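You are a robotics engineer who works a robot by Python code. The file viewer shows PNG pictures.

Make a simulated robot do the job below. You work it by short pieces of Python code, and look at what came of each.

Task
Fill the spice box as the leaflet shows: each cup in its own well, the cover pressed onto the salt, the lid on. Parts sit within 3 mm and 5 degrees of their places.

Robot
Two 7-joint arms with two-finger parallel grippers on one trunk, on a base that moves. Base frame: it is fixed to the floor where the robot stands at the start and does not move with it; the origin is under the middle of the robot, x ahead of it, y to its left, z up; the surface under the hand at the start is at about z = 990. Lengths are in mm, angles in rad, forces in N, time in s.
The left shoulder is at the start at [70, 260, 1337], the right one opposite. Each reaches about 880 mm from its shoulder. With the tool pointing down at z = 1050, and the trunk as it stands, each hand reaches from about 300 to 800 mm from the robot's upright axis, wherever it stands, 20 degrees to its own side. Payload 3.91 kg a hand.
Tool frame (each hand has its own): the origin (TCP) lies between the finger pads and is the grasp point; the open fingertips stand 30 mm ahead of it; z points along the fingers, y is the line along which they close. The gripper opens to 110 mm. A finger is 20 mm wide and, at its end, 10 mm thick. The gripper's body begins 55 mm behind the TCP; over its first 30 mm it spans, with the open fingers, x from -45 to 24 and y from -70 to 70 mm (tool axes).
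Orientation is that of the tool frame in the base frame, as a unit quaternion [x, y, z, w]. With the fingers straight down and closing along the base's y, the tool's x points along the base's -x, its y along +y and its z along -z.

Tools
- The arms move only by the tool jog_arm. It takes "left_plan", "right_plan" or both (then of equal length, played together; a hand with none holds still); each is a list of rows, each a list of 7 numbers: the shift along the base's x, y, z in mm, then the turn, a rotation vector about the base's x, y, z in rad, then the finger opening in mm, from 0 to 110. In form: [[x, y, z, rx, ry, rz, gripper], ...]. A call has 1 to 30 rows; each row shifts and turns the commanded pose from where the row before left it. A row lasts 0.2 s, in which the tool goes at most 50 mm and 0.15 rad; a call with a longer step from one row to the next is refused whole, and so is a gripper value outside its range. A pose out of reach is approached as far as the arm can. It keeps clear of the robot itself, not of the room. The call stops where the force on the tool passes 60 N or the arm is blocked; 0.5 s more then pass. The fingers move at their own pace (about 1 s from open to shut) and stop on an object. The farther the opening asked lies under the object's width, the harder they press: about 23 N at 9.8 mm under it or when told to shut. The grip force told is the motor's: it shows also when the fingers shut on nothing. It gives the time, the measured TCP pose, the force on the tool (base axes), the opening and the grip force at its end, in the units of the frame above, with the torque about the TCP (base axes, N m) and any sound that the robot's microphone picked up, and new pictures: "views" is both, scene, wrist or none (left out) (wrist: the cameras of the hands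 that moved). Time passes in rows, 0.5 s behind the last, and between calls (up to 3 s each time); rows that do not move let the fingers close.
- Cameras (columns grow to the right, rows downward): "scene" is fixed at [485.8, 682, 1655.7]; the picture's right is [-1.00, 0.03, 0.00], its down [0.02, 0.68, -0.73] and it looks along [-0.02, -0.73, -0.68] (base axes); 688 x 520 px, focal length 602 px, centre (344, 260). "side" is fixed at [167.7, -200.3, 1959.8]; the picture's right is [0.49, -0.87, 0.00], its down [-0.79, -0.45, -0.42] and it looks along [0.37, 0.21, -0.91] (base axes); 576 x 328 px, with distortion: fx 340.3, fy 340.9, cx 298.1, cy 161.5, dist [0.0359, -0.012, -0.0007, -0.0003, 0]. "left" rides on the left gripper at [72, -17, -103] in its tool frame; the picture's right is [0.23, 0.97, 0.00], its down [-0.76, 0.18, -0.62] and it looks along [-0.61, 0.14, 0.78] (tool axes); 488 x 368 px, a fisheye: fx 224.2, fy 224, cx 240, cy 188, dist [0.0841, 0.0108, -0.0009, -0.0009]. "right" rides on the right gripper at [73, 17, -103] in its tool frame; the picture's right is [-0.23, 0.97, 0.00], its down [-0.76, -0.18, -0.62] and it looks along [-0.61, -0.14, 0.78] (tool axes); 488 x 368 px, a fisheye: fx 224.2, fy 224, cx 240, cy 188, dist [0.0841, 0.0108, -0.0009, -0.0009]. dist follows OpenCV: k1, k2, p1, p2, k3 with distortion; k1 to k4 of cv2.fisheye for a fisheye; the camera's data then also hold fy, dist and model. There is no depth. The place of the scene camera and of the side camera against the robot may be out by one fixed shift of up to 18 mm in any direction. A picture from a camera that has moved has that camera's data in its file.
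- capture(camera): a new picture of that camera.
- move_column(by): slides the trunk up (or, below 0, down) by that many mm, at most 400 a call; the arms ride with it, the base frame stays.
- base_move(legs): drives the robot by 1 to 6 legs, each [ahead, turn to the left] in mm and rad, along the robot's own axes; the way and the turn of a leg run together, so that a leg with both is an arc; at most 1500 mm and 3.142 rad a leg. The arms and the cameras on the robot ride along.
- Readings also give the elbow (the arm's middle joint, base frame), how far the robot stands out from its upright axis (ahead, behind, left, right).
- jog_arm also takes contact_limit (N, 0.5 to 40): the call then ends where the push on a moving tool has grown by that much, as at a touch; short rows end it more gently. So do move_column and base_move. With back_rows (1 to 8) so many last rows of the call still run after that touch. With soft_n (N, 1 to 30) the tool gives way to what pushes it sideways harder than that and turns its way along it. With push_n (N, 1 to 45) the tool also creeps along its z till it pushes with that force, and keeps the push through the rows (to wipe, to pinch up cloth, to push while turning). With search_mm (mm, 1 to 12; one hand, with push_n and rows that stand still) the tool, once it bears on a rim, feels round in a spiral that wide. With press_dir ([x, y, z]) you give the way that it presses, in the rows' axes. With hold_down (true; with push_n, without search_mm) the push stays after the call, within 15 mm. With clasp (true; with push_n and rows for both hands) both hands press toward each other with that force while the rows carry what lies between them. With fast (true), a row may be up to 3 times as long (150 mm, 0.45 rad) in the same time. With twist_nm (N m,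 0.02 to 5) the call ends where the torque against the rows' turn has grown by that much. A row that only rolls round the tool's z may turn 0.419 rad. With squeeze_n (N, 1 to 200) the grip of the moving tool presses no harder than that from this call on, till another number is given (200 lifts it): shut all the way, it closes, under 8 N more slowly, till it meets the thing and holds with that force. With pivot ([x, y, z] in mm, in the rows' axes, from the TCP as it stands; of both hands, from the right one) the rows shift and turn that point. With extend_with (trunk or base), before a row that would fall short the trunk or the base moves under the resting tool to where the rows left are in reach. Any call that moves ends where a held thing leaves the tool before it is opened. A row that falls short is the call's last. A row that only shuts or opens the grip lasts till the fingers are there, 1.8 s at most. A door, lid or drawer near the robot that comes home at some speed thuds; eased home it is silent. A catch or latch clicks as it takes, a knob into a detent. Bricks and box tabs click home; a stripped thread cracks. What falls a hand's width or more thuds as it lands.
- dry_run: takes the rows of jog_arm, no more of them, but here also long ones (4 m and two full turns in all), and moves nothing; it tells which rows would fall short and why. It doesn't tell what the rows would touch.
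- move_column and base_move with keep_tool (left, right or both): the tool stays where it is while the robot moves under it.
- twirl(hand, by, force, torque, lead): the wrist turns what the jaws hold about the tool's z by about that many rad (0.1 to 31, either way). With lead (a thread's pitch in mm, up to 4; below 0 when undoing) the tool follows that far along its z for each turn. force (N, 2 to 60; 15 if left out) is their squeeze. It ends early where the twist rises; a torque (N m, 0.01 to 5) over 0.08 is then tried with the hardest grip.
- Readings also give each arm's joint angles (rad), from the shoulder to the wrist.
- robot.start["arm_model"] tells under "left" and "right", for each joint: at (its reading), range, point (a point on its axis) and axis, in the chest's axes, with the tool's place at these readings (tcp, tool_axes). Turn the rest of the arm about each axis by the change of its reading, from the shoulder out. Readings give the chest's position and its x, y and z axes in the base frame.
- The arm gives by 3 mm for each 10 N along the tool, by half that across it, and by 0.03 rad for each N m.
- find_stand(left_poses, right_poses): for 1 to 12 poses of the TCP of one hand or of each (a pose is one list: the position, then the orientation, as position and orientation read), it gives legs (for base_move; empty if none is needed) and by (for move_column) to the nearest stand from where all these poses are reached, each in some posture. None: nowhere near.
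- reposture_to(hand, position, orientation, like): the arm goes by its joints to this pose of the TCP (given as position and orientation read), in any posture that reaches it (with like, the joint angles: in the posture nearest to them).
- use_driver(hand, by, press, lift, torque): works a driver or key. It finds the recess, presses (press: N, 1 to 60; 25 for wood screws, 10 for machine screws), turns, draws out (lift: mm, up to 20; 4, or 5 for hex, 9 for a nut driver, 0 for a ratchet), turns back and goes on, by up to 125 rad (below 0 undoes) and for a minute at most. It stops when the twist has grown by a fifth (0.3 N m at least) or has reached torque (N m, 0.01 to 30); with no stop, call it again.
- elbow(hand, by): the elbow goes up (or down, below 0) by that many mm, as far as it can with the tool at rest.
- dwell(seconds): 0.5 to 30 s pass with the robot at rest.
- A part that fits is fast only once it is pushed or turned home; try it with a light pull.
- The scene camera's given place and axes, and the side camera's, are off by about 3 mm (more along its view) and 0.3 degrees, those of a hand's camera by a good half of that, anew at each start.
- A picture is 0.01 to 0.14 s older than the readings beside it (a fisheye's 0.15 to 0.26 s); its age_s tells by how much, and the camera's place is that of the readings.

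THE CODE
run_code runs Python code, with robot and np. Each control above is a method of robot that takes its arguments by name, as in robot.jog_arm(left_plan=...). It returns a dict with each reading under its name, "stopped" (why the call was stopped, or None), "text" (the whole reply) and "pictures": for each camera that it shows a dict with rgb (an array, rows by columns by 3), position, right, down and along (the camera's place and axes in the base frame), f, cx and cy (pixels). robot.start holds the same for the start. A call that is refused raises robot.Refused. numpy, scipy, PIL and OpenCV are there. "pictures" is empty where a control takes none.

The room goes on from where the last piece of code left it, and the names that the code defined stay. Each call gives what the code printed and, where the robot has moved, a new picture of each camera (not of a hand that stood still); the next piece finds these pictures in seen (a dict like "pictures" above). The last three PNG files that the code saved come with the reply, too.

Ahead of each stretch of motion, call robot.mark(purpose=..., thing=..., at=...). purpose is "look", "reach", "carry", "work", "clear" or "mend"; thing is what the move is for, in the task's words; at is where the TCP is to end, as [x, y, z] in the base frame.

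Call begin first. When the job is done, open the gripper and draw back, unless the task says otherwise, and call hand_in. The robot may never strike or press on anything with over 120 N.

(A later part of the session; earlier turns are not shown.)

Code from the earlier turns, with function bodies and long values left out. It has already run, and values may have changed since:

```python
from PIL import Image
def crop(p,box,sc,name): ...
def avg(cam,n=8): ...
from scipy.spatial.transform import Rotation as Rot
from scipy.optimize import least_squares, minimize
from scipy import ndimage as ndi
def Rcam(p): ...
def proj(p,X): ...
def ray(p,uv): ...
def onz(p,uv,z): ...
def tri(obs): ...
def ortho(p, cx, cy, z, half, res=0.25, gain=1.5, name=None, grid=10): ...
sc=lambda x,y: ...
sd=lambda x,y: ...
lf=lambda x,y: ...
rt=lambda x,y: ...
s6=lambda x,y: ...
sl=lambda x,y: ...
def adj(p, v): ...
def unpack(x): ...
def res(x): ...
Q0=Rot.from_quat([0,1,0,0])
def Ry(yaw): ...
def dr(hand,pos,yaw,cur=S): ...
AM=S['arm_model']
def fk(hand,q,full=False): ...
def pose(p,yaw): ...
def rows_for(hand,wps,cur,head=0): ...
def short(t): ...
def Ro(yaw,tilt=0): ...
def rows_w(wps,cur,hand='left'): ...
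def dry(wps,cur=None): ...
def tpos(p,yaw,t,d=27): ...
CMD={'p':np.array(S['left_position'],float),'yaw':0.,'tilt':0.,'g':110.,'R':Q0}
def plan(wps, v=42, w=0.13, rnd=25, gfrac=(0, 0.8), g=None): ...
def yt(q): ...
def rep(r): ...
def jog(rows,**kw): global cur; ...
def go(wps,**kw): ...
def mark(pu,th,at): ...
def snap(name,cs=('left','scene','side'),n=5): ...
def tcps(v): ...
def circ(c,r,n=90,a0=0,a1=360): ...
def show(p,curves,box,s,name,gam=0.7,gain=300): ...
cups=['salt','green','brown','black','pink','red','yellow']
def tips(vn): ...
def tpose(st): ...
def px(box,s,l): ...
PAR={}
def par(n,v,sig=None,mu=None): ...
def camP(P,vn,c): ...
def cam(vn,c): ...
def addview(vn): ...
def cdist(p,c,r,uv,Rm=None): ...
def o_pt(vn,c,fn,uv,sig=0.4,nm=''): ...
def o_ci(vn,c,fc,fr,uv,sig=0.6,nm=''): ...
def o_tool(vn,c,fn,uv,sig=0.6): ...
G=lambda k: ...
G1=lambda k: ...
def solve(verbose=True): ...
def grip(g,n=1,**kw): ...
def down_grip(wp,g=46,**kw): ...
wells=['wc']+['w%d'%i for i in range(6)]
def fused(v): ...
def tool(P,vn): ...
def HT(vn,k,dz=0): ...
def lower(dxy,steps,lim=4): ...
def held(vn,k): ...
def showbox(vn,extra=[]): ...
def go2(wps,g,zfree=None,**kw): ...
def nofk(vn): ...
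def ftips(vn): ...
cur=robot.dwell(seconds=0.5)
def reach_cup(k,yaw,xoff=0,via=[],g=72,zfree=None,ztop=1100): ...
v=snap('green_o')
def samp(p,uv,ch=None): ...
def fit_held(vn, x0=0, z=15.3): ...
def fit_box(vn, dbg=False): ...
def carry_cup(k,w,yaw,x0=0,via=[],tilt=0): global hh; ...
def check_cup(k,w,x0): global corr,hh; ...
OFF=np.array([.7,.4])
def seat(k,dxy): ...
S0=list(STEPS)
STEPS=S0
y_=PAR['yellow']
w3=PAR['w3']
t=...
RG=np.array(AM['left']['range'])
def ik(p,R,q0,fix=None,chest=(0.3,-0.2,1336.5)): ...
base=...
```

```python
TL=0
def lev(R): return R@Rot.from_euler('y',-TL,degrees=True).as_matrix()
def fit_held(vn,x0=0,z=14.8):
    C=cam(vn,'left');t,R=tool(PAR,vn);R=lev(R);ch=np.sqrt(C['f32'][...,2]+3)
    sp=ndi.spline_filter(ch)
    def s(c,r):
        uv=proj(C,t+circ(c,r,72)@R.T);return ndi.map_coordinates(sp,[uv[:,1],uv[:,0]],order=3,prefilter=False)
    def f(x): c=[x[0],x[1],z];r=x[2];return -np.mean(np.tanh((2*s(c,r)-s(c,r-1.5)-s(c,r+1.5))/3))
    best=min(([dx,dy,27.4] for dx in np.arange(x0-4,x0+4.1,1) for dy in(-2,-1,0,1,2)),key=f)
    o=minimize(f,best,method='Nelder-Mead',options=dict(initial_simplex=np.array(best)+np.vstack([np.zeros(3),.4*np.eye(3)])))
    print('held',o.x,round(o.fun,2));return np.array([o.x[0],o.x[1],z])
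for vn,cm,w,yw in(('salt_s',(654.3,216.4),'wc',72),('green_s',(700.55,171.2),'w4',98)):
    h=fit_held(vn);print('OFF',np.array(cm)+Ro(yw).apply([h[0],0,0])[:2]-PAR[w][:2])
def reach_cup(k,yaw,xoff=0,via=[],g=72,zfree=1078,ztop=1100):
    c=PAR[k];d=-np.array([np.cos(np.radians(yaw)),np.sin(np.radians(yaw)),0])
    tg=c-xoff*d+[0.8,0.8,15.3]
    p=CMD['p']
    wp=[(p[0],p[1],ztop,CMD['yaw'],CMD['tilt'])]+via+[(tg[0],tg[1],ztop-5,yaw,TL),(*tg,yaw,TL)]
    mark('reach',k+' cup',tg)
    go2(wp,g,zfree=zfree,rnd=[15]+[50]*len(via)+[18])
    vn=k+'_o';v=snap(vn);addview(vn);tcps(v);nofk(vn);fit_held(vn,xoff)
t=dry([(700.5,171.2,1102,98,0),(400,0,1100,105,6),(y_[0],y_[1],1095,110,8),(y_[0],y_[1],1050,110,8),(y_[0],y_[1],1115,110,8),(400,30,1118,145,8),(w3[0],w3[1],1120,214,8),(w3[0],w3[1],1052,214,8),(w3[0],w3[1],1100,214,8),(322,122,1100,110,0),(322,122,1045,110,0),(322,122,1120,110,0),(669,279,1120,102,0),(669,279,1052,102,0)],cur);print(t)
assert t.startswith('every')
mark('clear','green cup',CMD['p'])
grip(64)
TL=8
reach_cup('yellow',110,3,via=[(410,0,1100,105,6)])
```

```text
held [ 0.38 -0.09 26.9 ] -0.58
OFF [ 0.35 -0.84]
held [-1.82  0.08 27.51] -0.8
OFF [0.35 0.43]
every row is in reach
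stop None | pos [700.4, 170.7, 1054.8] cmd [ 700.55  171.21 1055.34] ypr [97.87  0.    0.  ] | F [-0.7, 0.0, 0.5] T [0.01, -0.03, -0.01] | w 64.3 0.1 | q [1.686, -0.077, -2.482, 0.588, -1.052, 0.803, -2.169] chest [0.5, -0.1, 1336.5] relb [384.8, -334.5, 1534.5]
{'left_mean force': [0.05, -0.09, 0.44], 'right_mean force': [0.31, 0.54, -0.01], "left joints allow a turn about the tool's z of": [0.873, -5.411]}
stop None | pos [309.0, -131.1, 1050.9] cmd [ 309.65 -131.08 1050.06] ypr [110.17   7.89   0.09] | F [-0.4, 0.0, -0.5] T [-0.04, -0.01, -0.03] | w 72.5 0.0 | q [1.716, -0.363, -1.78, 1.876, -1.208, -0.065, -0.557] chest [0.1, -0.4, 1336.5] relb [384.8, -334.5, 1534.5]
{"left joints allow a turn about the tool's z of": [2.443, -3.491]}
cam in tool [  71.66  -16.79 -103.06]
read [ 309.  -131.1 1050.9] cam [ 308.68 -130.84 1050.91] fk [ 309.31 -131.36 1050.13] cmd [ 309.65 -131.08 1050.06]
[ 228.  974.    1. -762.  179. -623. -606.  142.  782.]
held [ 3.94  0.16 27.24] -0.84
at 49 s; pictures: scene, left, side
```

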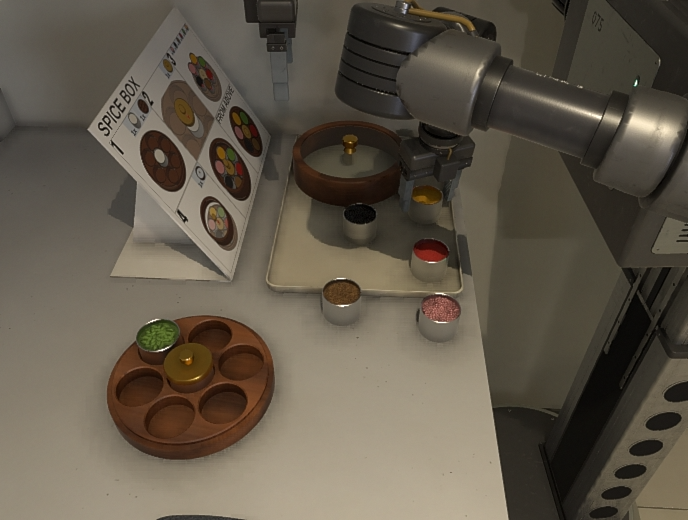

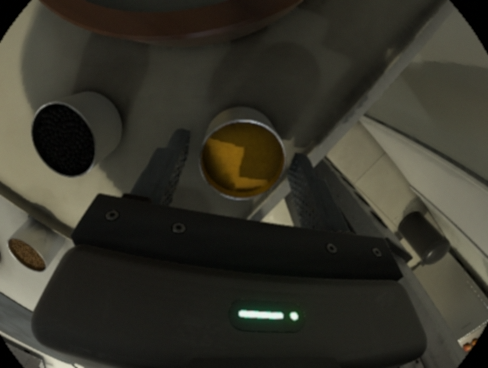

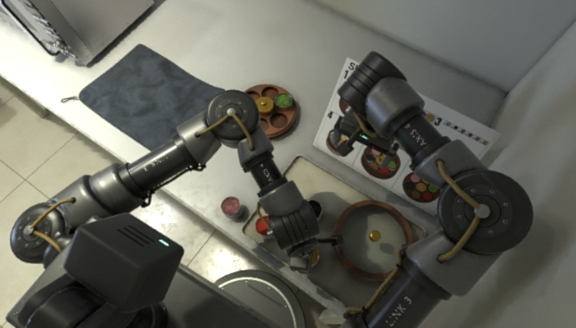

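```python
def yt(q):
    M=(Rot.from_quat(q)*Q0.inv()).as_euler('ZYX',degrees=True);M[0]=(M[0]+20)%360-20;return M
def carry_cup(k,w,yaw,x0=0,via=[],zl=1120):
    global hh
    r=grip(46);assert 53<r['left_gripper_width']<58
    snap(k+'_g',('left',));addview(k+'_g');nofk(k+'_g')
    hh=fit_held(k+'_g',x0)
    tg=np.r_[PAR[w][:2]-Ro(yaw).apply([hh[0],0,0])[:2]+OFF,1077];p=CMD['p']
    mark('carry',k+' cup',tg-[0,0,21.5])
    go([(p[0],p[1],zl,CMD['yaw'],TL)]+via+[(tg[0],tg[1],1120,yaw,TL),(*tg,yaw,TL)],rnd=[18]+[50]*len(via)+[12])
    check_cup(k,w,x0)
def check_cup(k,w,x0,suf='_p'):
    global hh,corr
    vn=k+suf;v=snap(vn,n=8);addview(vn);tcps(v);nofk(vn)
    hh=fit_held(vn,x0)
    t,R=tool(PAR,vn);R=lev(R);bot=t+R@(hh+[0,0,41]);corr=PAR[w][:2]-bot[:2];print('tool',t,'corr',corr)
    ex=[circ(t+R@hh,27.3,40),circ(bot,27.8,24)]
    show(cam(vn,'left'),[circ(PAR[q],29,30) for q in wells[1:]]+ex,(130,50,360,225),6,'a.png',gam=.6,gain=340);
    u=proj(cam(vn,'scene'),PAR[w]+[0,0,20]).astype(int);bx=(u[0]-38,u[1]-38,u[0]+38,u[1]+38)
    Image.fromarray(np.hstack([show(cam(vn,'scene'),e,bx,10,None) for e in([],[circ(PAR[w],29,30)]+ex)])).save('b.png')
OFF=np.array([.3,.1])
carry_cup('yellow','w3',214,3.5,via=[(400,30,1118,145,8)],zl=1113)
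```

```text
stop None | pos [309.2, -131.3, 1050.7] cmd [ 309.65 -131.08 1050.06] ypr [110.17   7.89   0.09] | F [-0.4, -0.5, -0.1] T [0.01, -0.01, 0.02] | w 55.4 21.0 | q [1.716, -0.365, -1.78, 1.874, -1.21, -0.065, -0.557] chest [0.4, -0.3, 1336.5] relb [384.8, -334.5, 1534.5]
{'left_mean force': [0.09, 0.25, -0.18], 'right_mean force': [-0.24, 0.13, 0.15], "left joints allow a turn about the tool's z of": [2.443, -3.491]}
cam in tool [  71.63  -16.69 -103.17]
held [ 3.28 -0.04 27.14] -0.8
stop None | pos [713.2, 232.1, 1077.4] cmd [ 712.83  232.95 1077.  ] ypr [213.83   7.96   0.26] | F [-0.5, 0.4, -0.4] T [-0.02, 0.02, -0.01] | w 55.4 20.7 | q [1.716, 0.099, -2.19, 0.703, -1.213, 0.421, -0.311] chest [0.6, -0.4, 1336.6] relb [384.8, -334.5, 1534.5]
{"left joints allow a turn about the tool's z of": [2.967, -3.84]}
cam in tool [  72.96  -18.58 -101.97]
read [ 713.2  232.1 1077.4] cam [ 713.23  234.02 1076.5 ] fk [ 712.8   232.51 1076.94] cmd [ 712.83  232.95 1077.  ]
[ 229.  974.    2. -760.  180. -625. -608.  141.  781.]
held [ 3.74  0.04 27.26] -0.8
tool [ 713.21  232.87 1077.04] corr [-1.19  0.01]
at 54 s; pictures: scene, left, side, a.png, b.png
```

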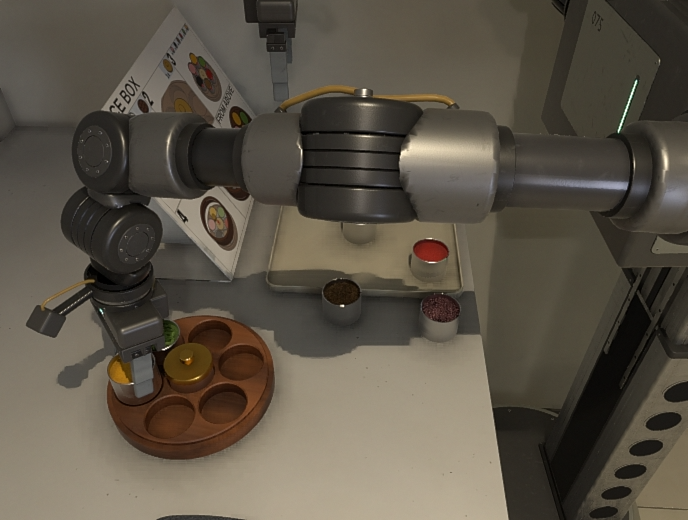

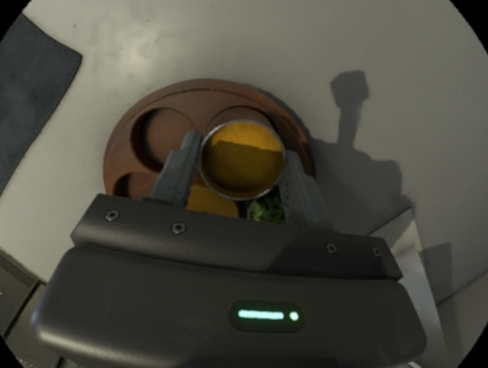

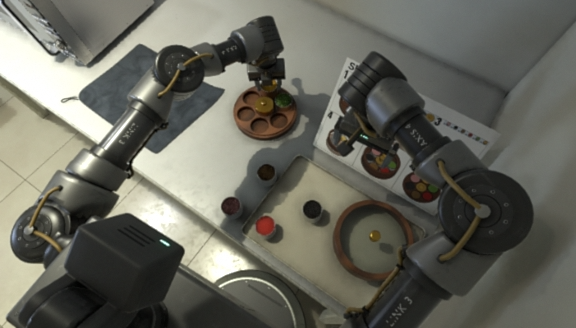

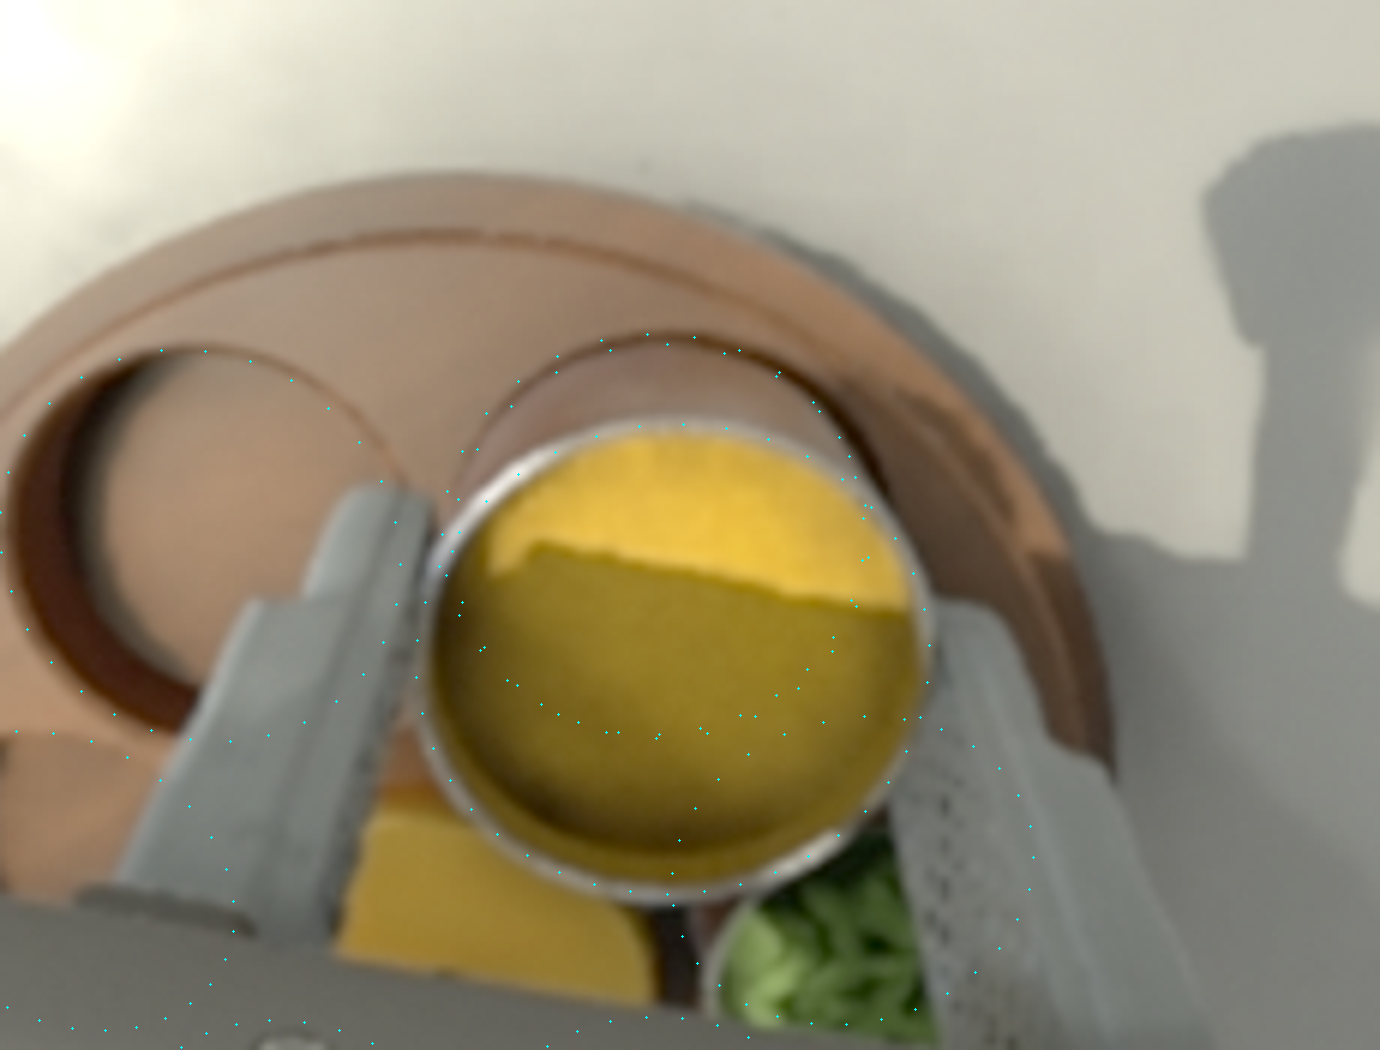

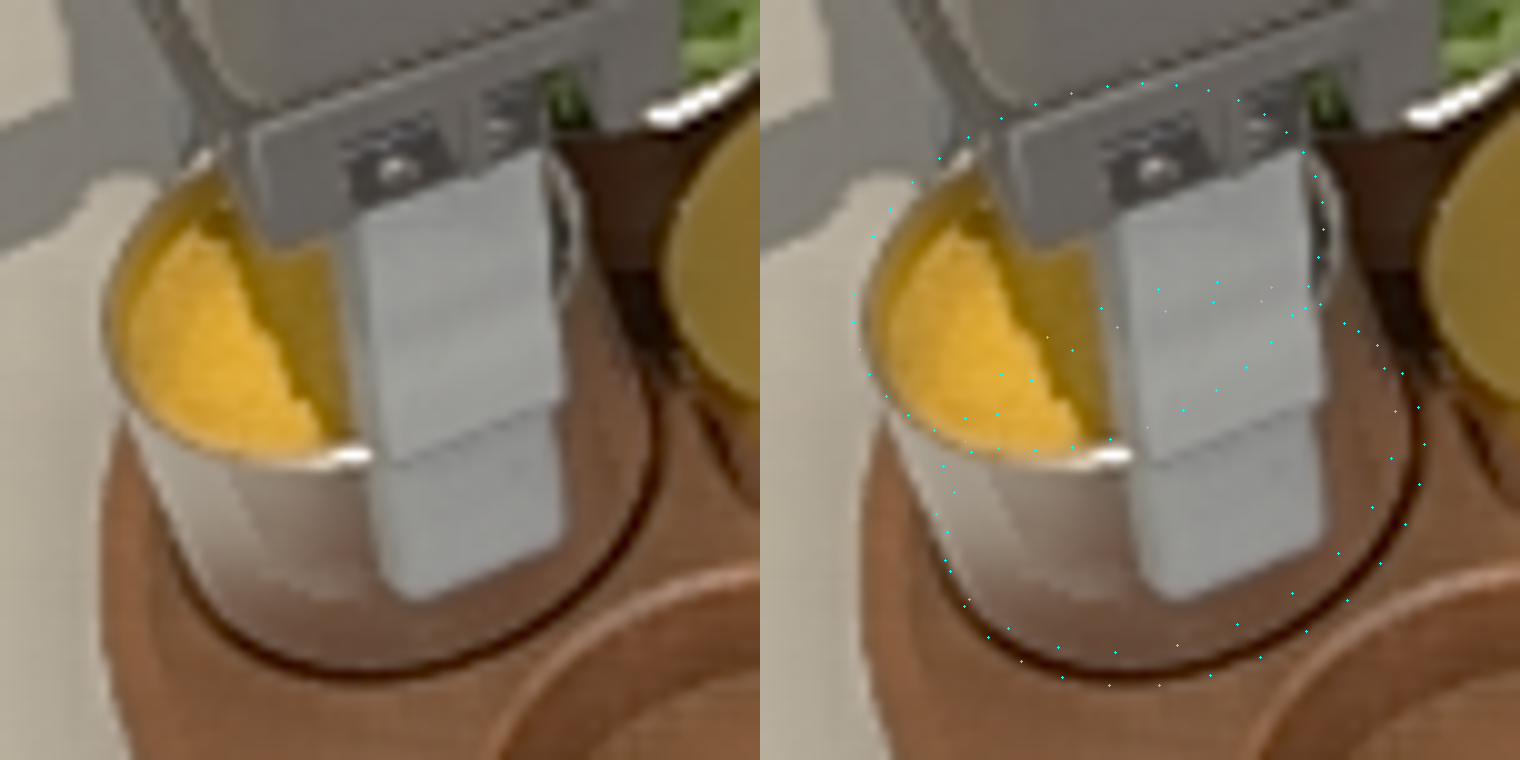

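```python
STEPS=[1,1.5,2,2.5,3.5,4,3,2,1.5,1.5,1.5,1.5,1.2]
seat('yellow',np.array([.2,-.9]))
```

```text
stop stopped in row 12 (left hand): the force on the tool changed by as much as was asked; the commanded pose now lies on the row's line, as far along as the tool got | pos [712.0, 231.3, 1056.2] cmd [ 713.03  232.05 1050.3 ] ypr [213.8    7.84   0.23] | F [0.2, 0.2, -0.6] T [0.01, 0.02, 0.01] | w 55.4 20.8 | q [1.677, 0.089, -2.196, 0.681, -1.189, 0.408, -0.309] chest [0.4, -0.1, 1336.5] relb [384.8, -334.5, 1534.5]
{"left joints allow a turn about the tool's z of": [2.967, -3.84], 'stopped in row 12 (left hand)': "the force on the tool changed by as much as was asked; the commanded pose now lies on the row's line, as far along as the tool got"}
cam in tool [  74.03  -17.62 -102.53]
z 1056.1237825550434
at 57 s; pictures: scene, left, side, c.png
```

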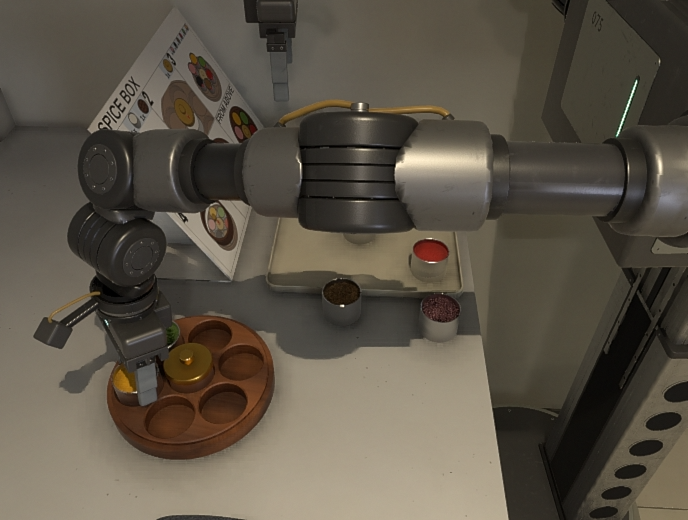

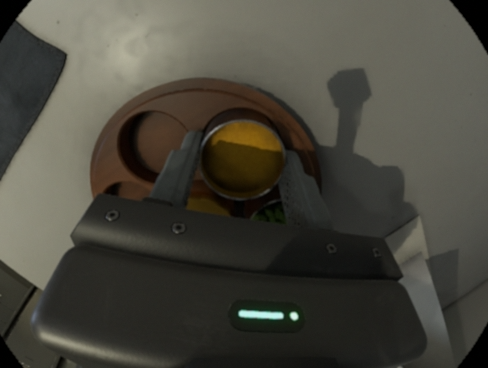

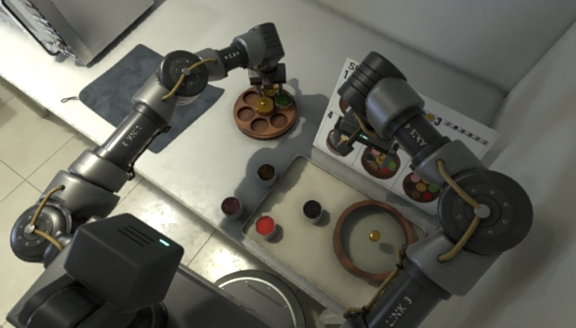

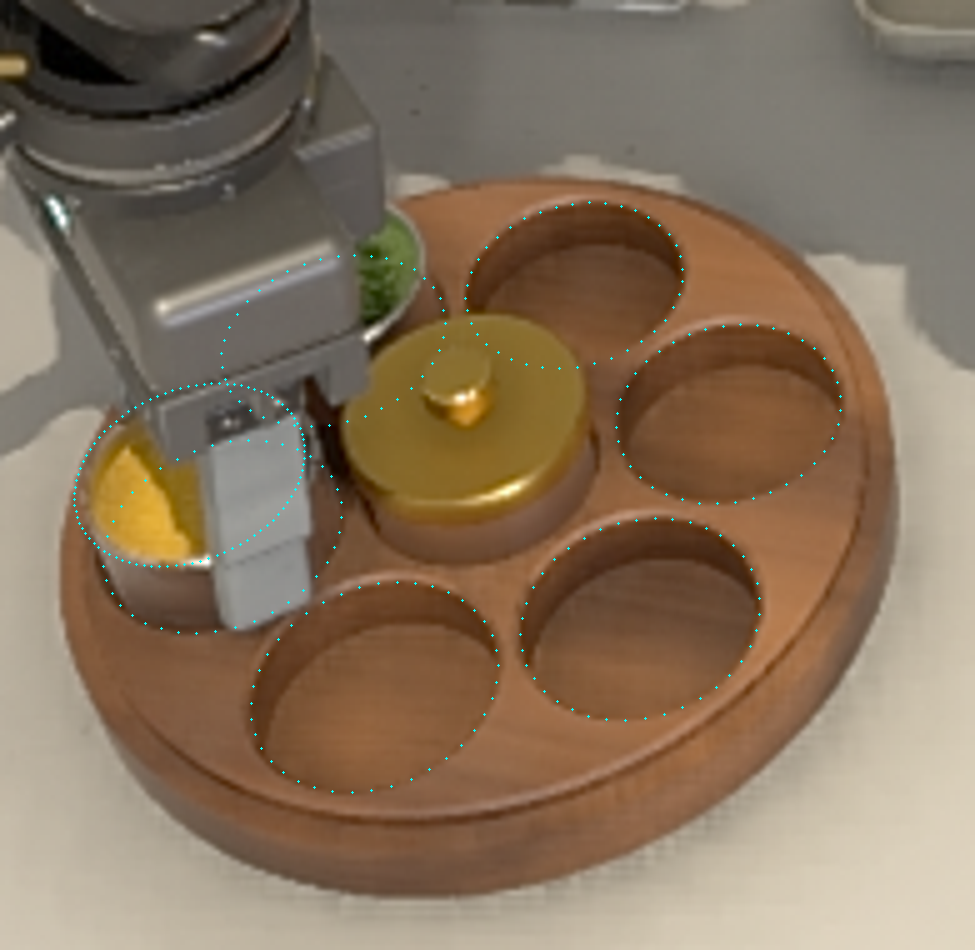

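```python
c=PAR['red'];w=PAR['w5'];p=CMD['p']
t=dry([(p[0],p[1],1100,214,8),(c[0],c[1],1095,205,0),(c[0],c[1],1050,205,0),(c[0],c[1],1120,205,0),(w[0],w[1],1120,220,0),(w[0],w[1],1052,220,0)],cur);print(t)
assert t.startswith('every')
mark('clear','yellow cup',CMD['p'])
grip(64)
TL=0
reach_cup('red',205,0)
OFF=np.array([.5,-.7])
carry_cup('red','w5',220,0,zl=1116)
```

```text
every row is in reach
stop None | pos [712.1, 231.3, 1056.0] cmd [ 713.03  232.05 1056.12] ypr [213.8    7.95   0.26] | F [-0.3, 0.5, 0.8] T [0.0, 0.0, 0.03] | w 64.5 0.1 | q [1.677, 0.089, -2.196, 0.679, -1.189, 0.408, -0.309] chest [0.3, -0.1, 1336.6] relb [384.8, -334.5, 1534.5]
{'left_mean force': [-0.32, -0.25, 0.27], 'right_mean force': [-0.15, -0.02, -0.57], "left joints allow a turn about the tool's z of": [2.967, -3.84]}
stop None | pos [320.3, 8.4, 1049.6] cmd [ 321.6     8.52 1050.06] ypr [204.96   0.05  -0.22] | F [0.2, -0.5, 0.3] T [0.01, 0.0, 0.02] | w 72.3 0.1 | q [1.787, -0.108, -1.89, 2.196, -1.168, -0.016, 1.131] chest [-0.5, 0.6, 1337.6] relb [384.8, -334.5, 1534.5]
{"left joints allow a turn about the tool's z of": [4.014, -1.745]}
cam in tool [  73.47  -17.76 -103.07]
read [ 320.3    8.4 1049.6] cam [ 321.31    9.71 1049.67] fk [ 319.86    9.01 1049.4 ] cmd [ 321.6     8.52 1050.06]
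[ 230.  973.   -0. -761.  180. -624. -607.  144.  782.]
held [-1.95  2.14 27.38] -0.78
stop None | pos [322.0, 8.4, 1051.1] cmd [ 321.6     8.52 1050.06] ypr [204.96   0.05  -0.22] | F [-0.3, -0.6, 0.7] T [0.01, 0.03, 0.03] | w 55.6 20.6 | q [1.789, -0.108, -1.89, 2.194, -1.169, -0.014, 1.129] chest [1.3, -0.6, 1338.1] relb [384.8, -334.5, 1534.5]
{'left_mean force': [0.13, -0.11, -0.09], 'right_mean force': [0.04, -0.24, 0.08], "left joints allow a turn about the tool's z of": [4.014, -1.745]}
cam in tool [  72.4   -17.37 -101.67]
held [-2.13  0.27 27.47] -0.76
stop None | pos [641.6, 154.9, 1077.9] cmd [ 640.67  155.49 1077.  ] ypr [219.99   0.22   0.08] | F [-1.1, 0.9, -1.1] T [0.0, -0.02, -0.01] | w 55.6 20.9 | q [1.805, 0.127, -2.155, 1.122, -1.159, 0.438, 0.147] chest [1.4, -0.9, 1338.5] relb [387.8, -332.4, 1536.0]
{"left joints allow a turn about the tool's z of": [3.316, -2.967]}
cam in tool [  70.94  -17.69 -103.86]
read [ 641.6  154.9 1077.9] cam [ 640.35  154.75 1078.75] fk [ 642.15  154.01 1079.39] cmd [ 640.67  155.49 1077.  ]
[ 228.  974.    0. -761.  179. -623. -607.  142.  782.]
held [-2.28  0.38 27.64] -0.75
tool [ 641.1   154.84 1078.24] corr [-1.27  1.66]
at 66 s; pictures: scene, left, side, a.png, b.png
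```

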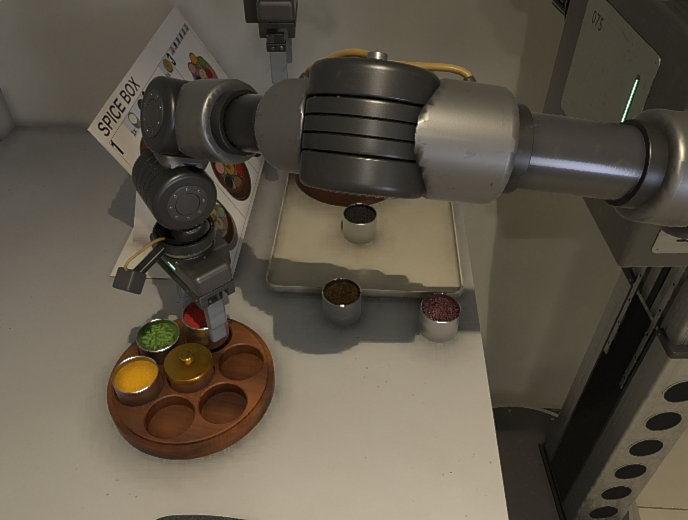

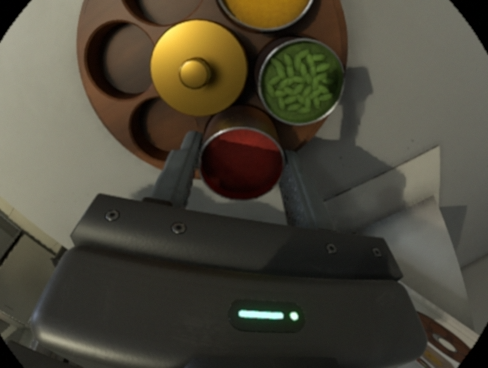

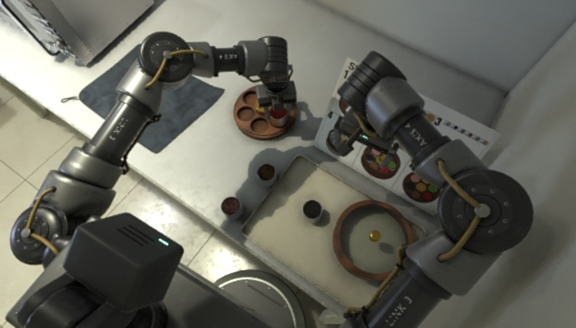

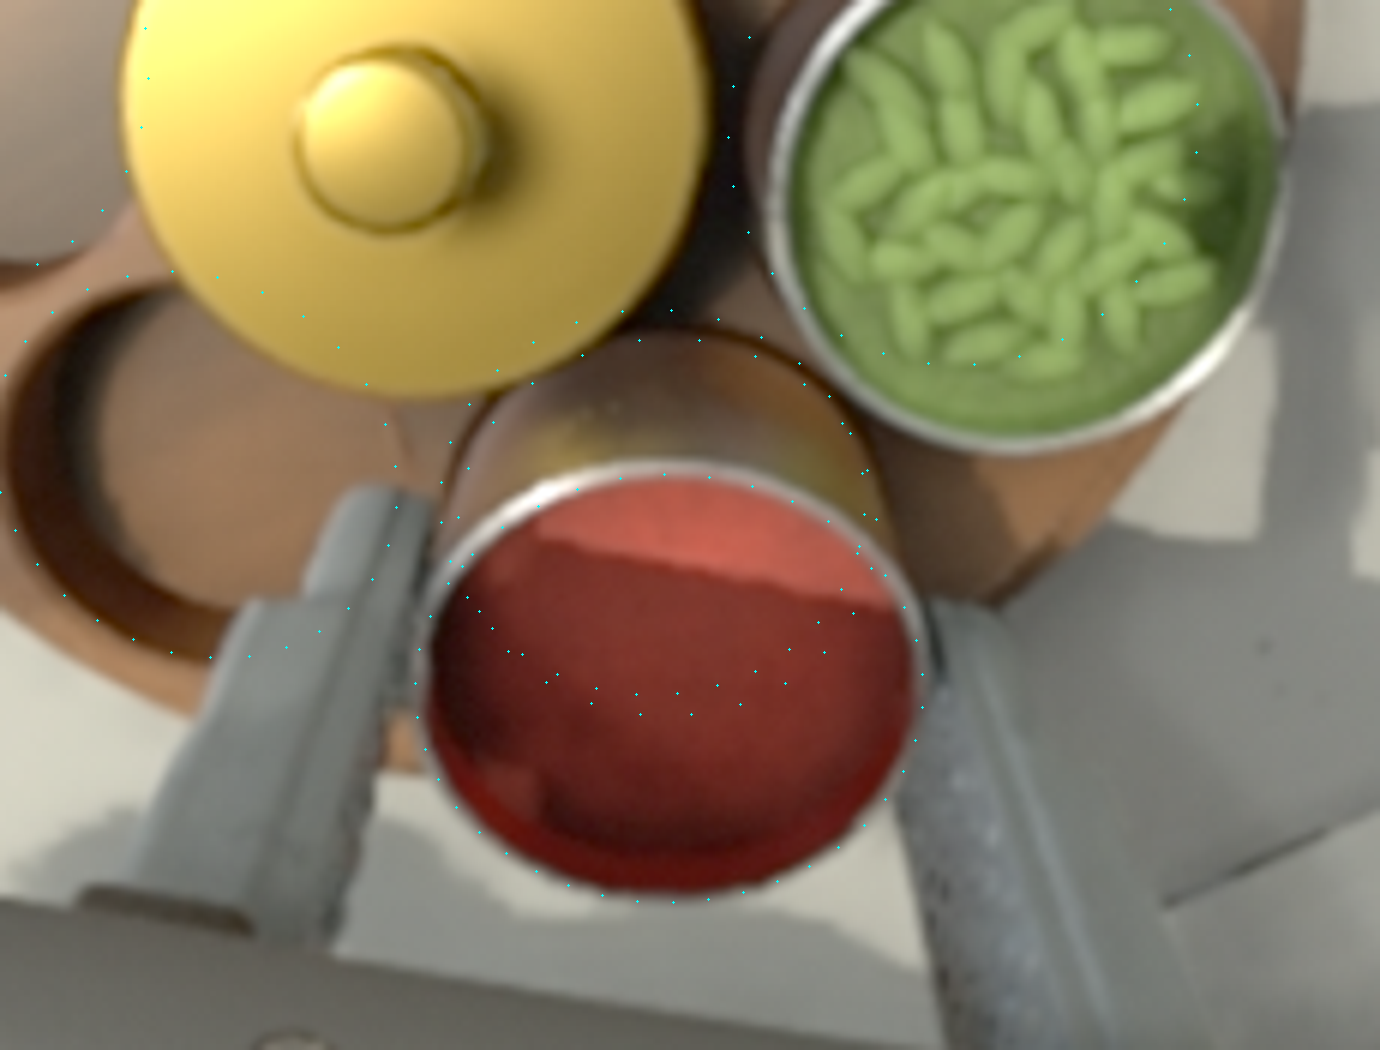

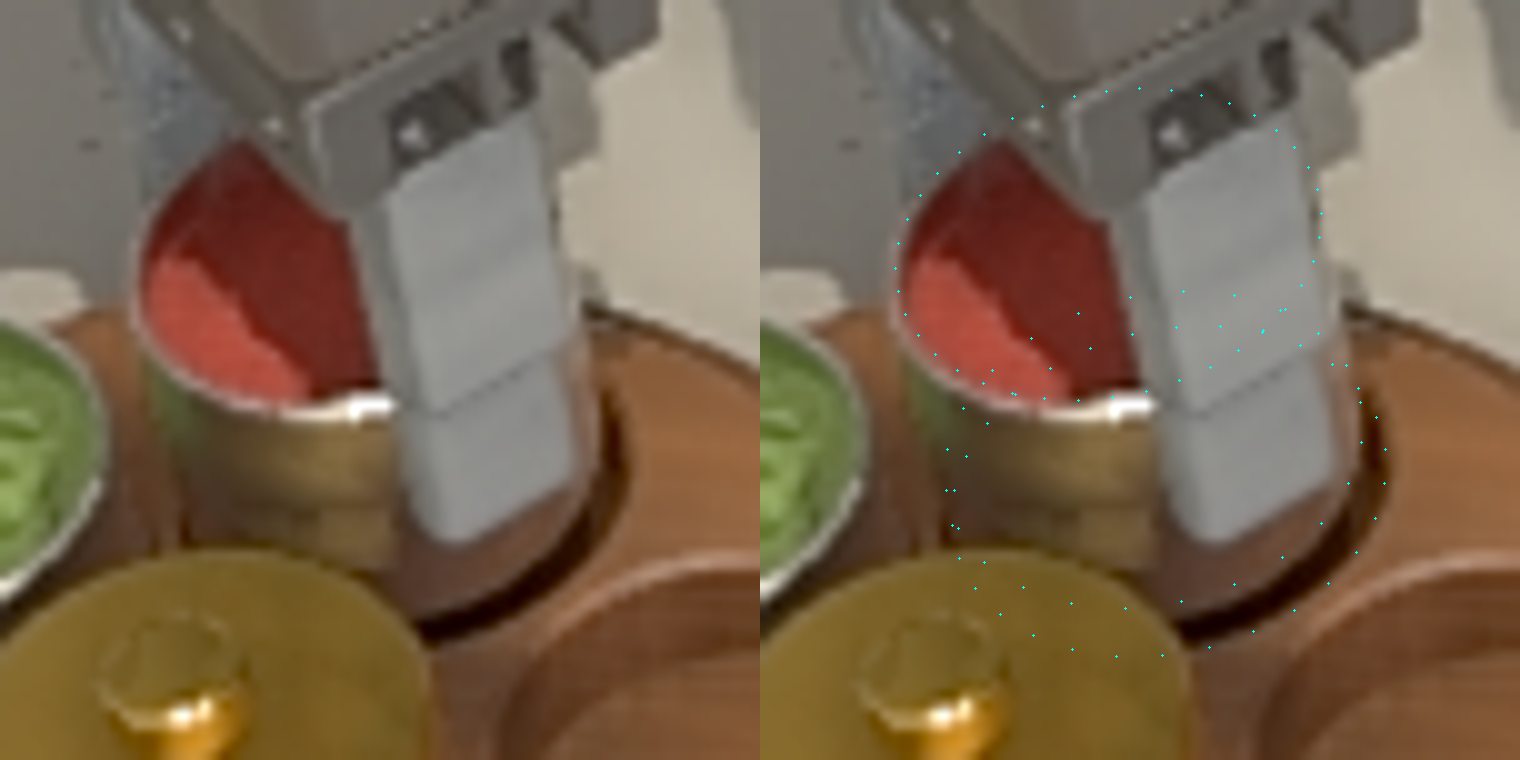

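```python
seat('red',np.array([-.1,.2]))
```

```text
stop stopped in row 12 (left hand): the force on the tool changed by as much as was asked; the commanded pose now lies on the row's line, as far along as the tool got | pos [639.6, 155.2, 1054.1] cmd [ 640.57  155.69 1050.3 ] ypr [219.99   0.11   0.04] | F [-0.1, 0.0, 0.8] T [-0.01, 0.02, 0.02] | w 55.6 21.2 | q [1.763, 0.126, -2.159, 1.107, -1.136, 0.414, 0.145] chest [1.2, -0.6, 1338.4] relb [387.8, -332.4, 1536.0]
{"left joints allow a turn about the tool's z of": [3.316, -2.967], 'stopped in row 12 (left hand)': "the force on the tool changed by as much as was asked; the commanded pose now lies on the row's line, as far along as the tool got"}
cam in tool [  73.11  -16.69 -103.87]
z 1054.4506175011118
at 69 s; pictures: scene, left, side, c.png
```

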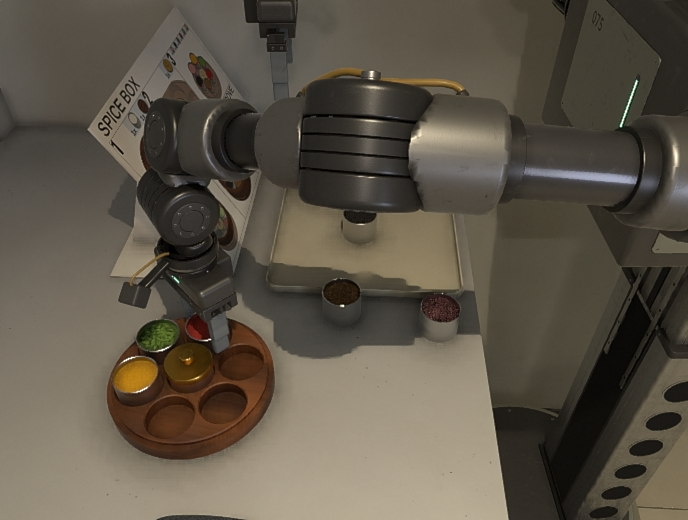

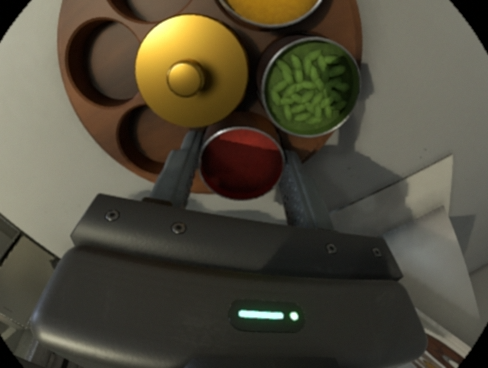

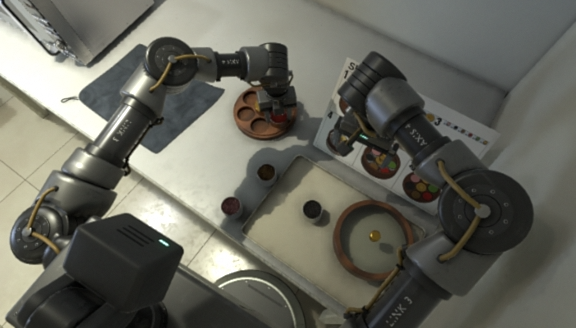

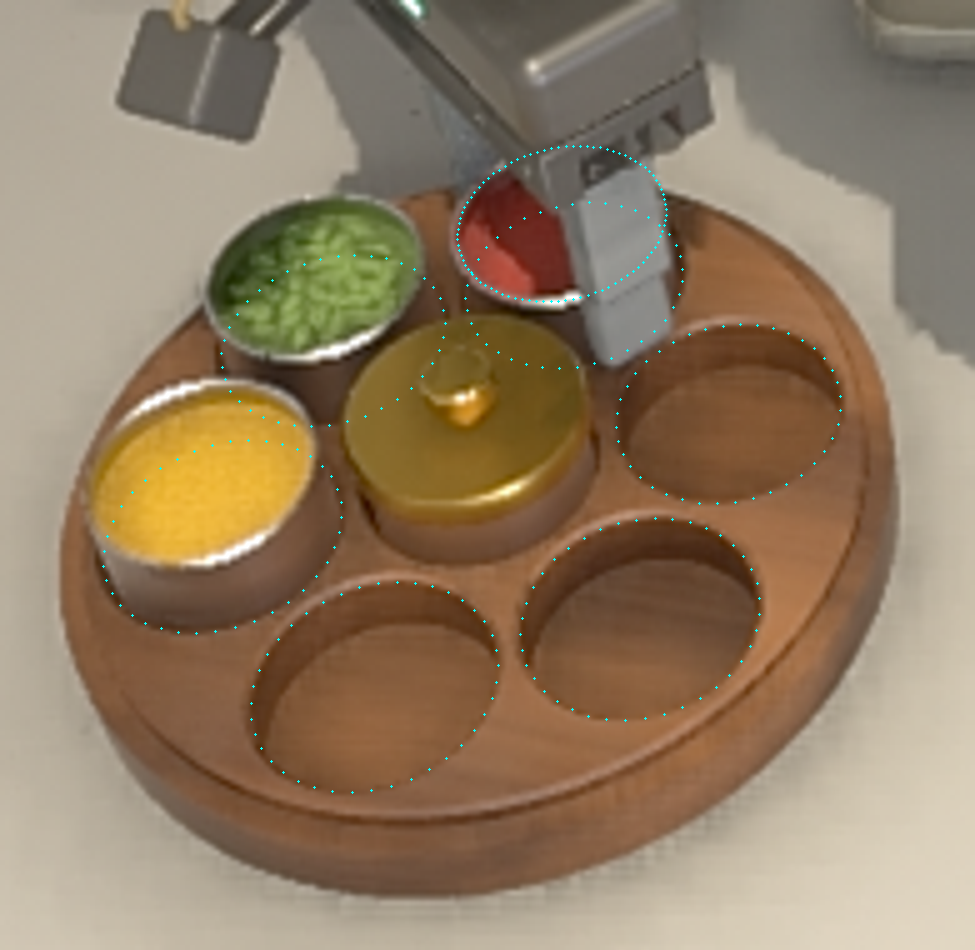

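```python
c=PAR['brown'];w=PAR['w0'];p=CMD['p']
t=dry([(p[0],p[1],1095,220,0),(c[0],c[1],1090,175,0),(c[0],c[1],1046,175,0),(c[0],c[1],1110,175,0),(w[0],w[1],1120,164,0),(w[0],w[1],1052,164,0)],cur);print(t)
assert t.startswith('every')
mark('clear','red cup',CMD['p'])
grip(64)
reach_cup('brown',175,0,ztop=1092)
OFF=np.array([.3,-.3])
carry_cup('brown','w0',164,0,zl=1100)
```

```text
every row is in reach
stop None | pos [639.8, 155.2, 1053.8] cmd [ 640.57  155.69 1054.45] ypr [219.99   0.22   0.08] | F [-0.3, -0.2, 0.3] T [0.01, 0.01, -0.01] | w 64.5 0.1 | q [1.763, 0.124, -2.161, 1.107, -1.136, 0.414, 0.145] chest [1.2, -0.6, 1338.5] relb [387.8, -332.4, 1536.0]
{'left_mean force': [0.02, 0.34, 0.33], 'right_mean force': [0.32, -0.23, 0.27], "left joints allow a turn about the tool's z of": [3.316, -2.967]}
stop None | pos [458.5, 89.5, 1046.9] cmd [ 459.62   89.39 1045.8 ] ypr [175.07  -0.    -0.11] | F [-0.6, -0.3, 0.5] T [-0.01, 0.01, 0.03] | w 72.5 0.1 | q [1.824, 0.175, -2.049, 1.918, -1.084, 0.093, 0.051] chest [0.9, -0.8, 1338.2] relb [383.8, -332.1, 1537.2]
{"left joints allow a turn about the tool's z of": [3.142, -2.967]}
cam in tool [  72.66  -16.51 -102.17]
read [ 458.5   89.5 1046.9] cam [ 459.11   88.96 1046.07] fk [ 460.24   88.62 1046.59] cmd [ 459.62   89.39 1045.8 ]
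[ 228.  974.   -1. -762.  178. -623. -606.  142.  782.]
held [-1.51  1.37 27.4 ] -0.8
stop None | pos [458.6, 89.4, 1046.8] cmd [ 459.62   89.39 1045.8 ] ypr [175.07  -0.    -0.11] | F [1.0, -0.1, 0.2] T [0.01, -0.01, -0.01] | w 55.2 20.9 | q [1.824, 0.175, -2.049, 1.918, -1.086, 0.093, 0.051] chest [1.1, -0.6, 1338.2] relb [383.8, -332.1, 1537.2]
{'left_mean force': [0.04, -0.51, -0.09], 'right_mean force': [-0.29, 0.13, -0.17], "left joints allow a turn about the tool's z of": [3.142, -2.967]}
cam in tool [  72.66  -16.51 -102.17]
held [-1.47  0.03 27.45] -0.77
stop None | pos [595.8, 197.7, 1078.2] cmd [ 594.13  198.35 1077.  ] ypr [163.79  -0.13  -0.1 ] | F [-0.9, 0.0, -0.1] T [0.01, 0.0, 0.01] | w 55.6 20.2 | q [1.897, 0.29, -2.225, 1.468, -1.045, 0.365, -0.681] chest [1.3, -0.5, 1338.3] relb [385.9, -330.7, 1536.8]
{"left joints allow a turn about the tool's z of": [2.443, -3.84]}
cam in tool [  71.22  -18.03 -102.33]
read [ 595.8  197.7 1078.2] cam [ 595.34  198.91 1077.53] fk [ 595.78  197.75 1078.78] cmd [ 594.13  198.35 1077.  ]
[ 228.  974.    1. -762.  180. -622. -606.  141.  783.]
held [-1.59  0.04 27.4 ] -0.81
tool [ 595.62  198.18 1077.93] corr [-1.57  0.34]
at 75 s; pictures: scene, left, side, a.png, b.png
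```

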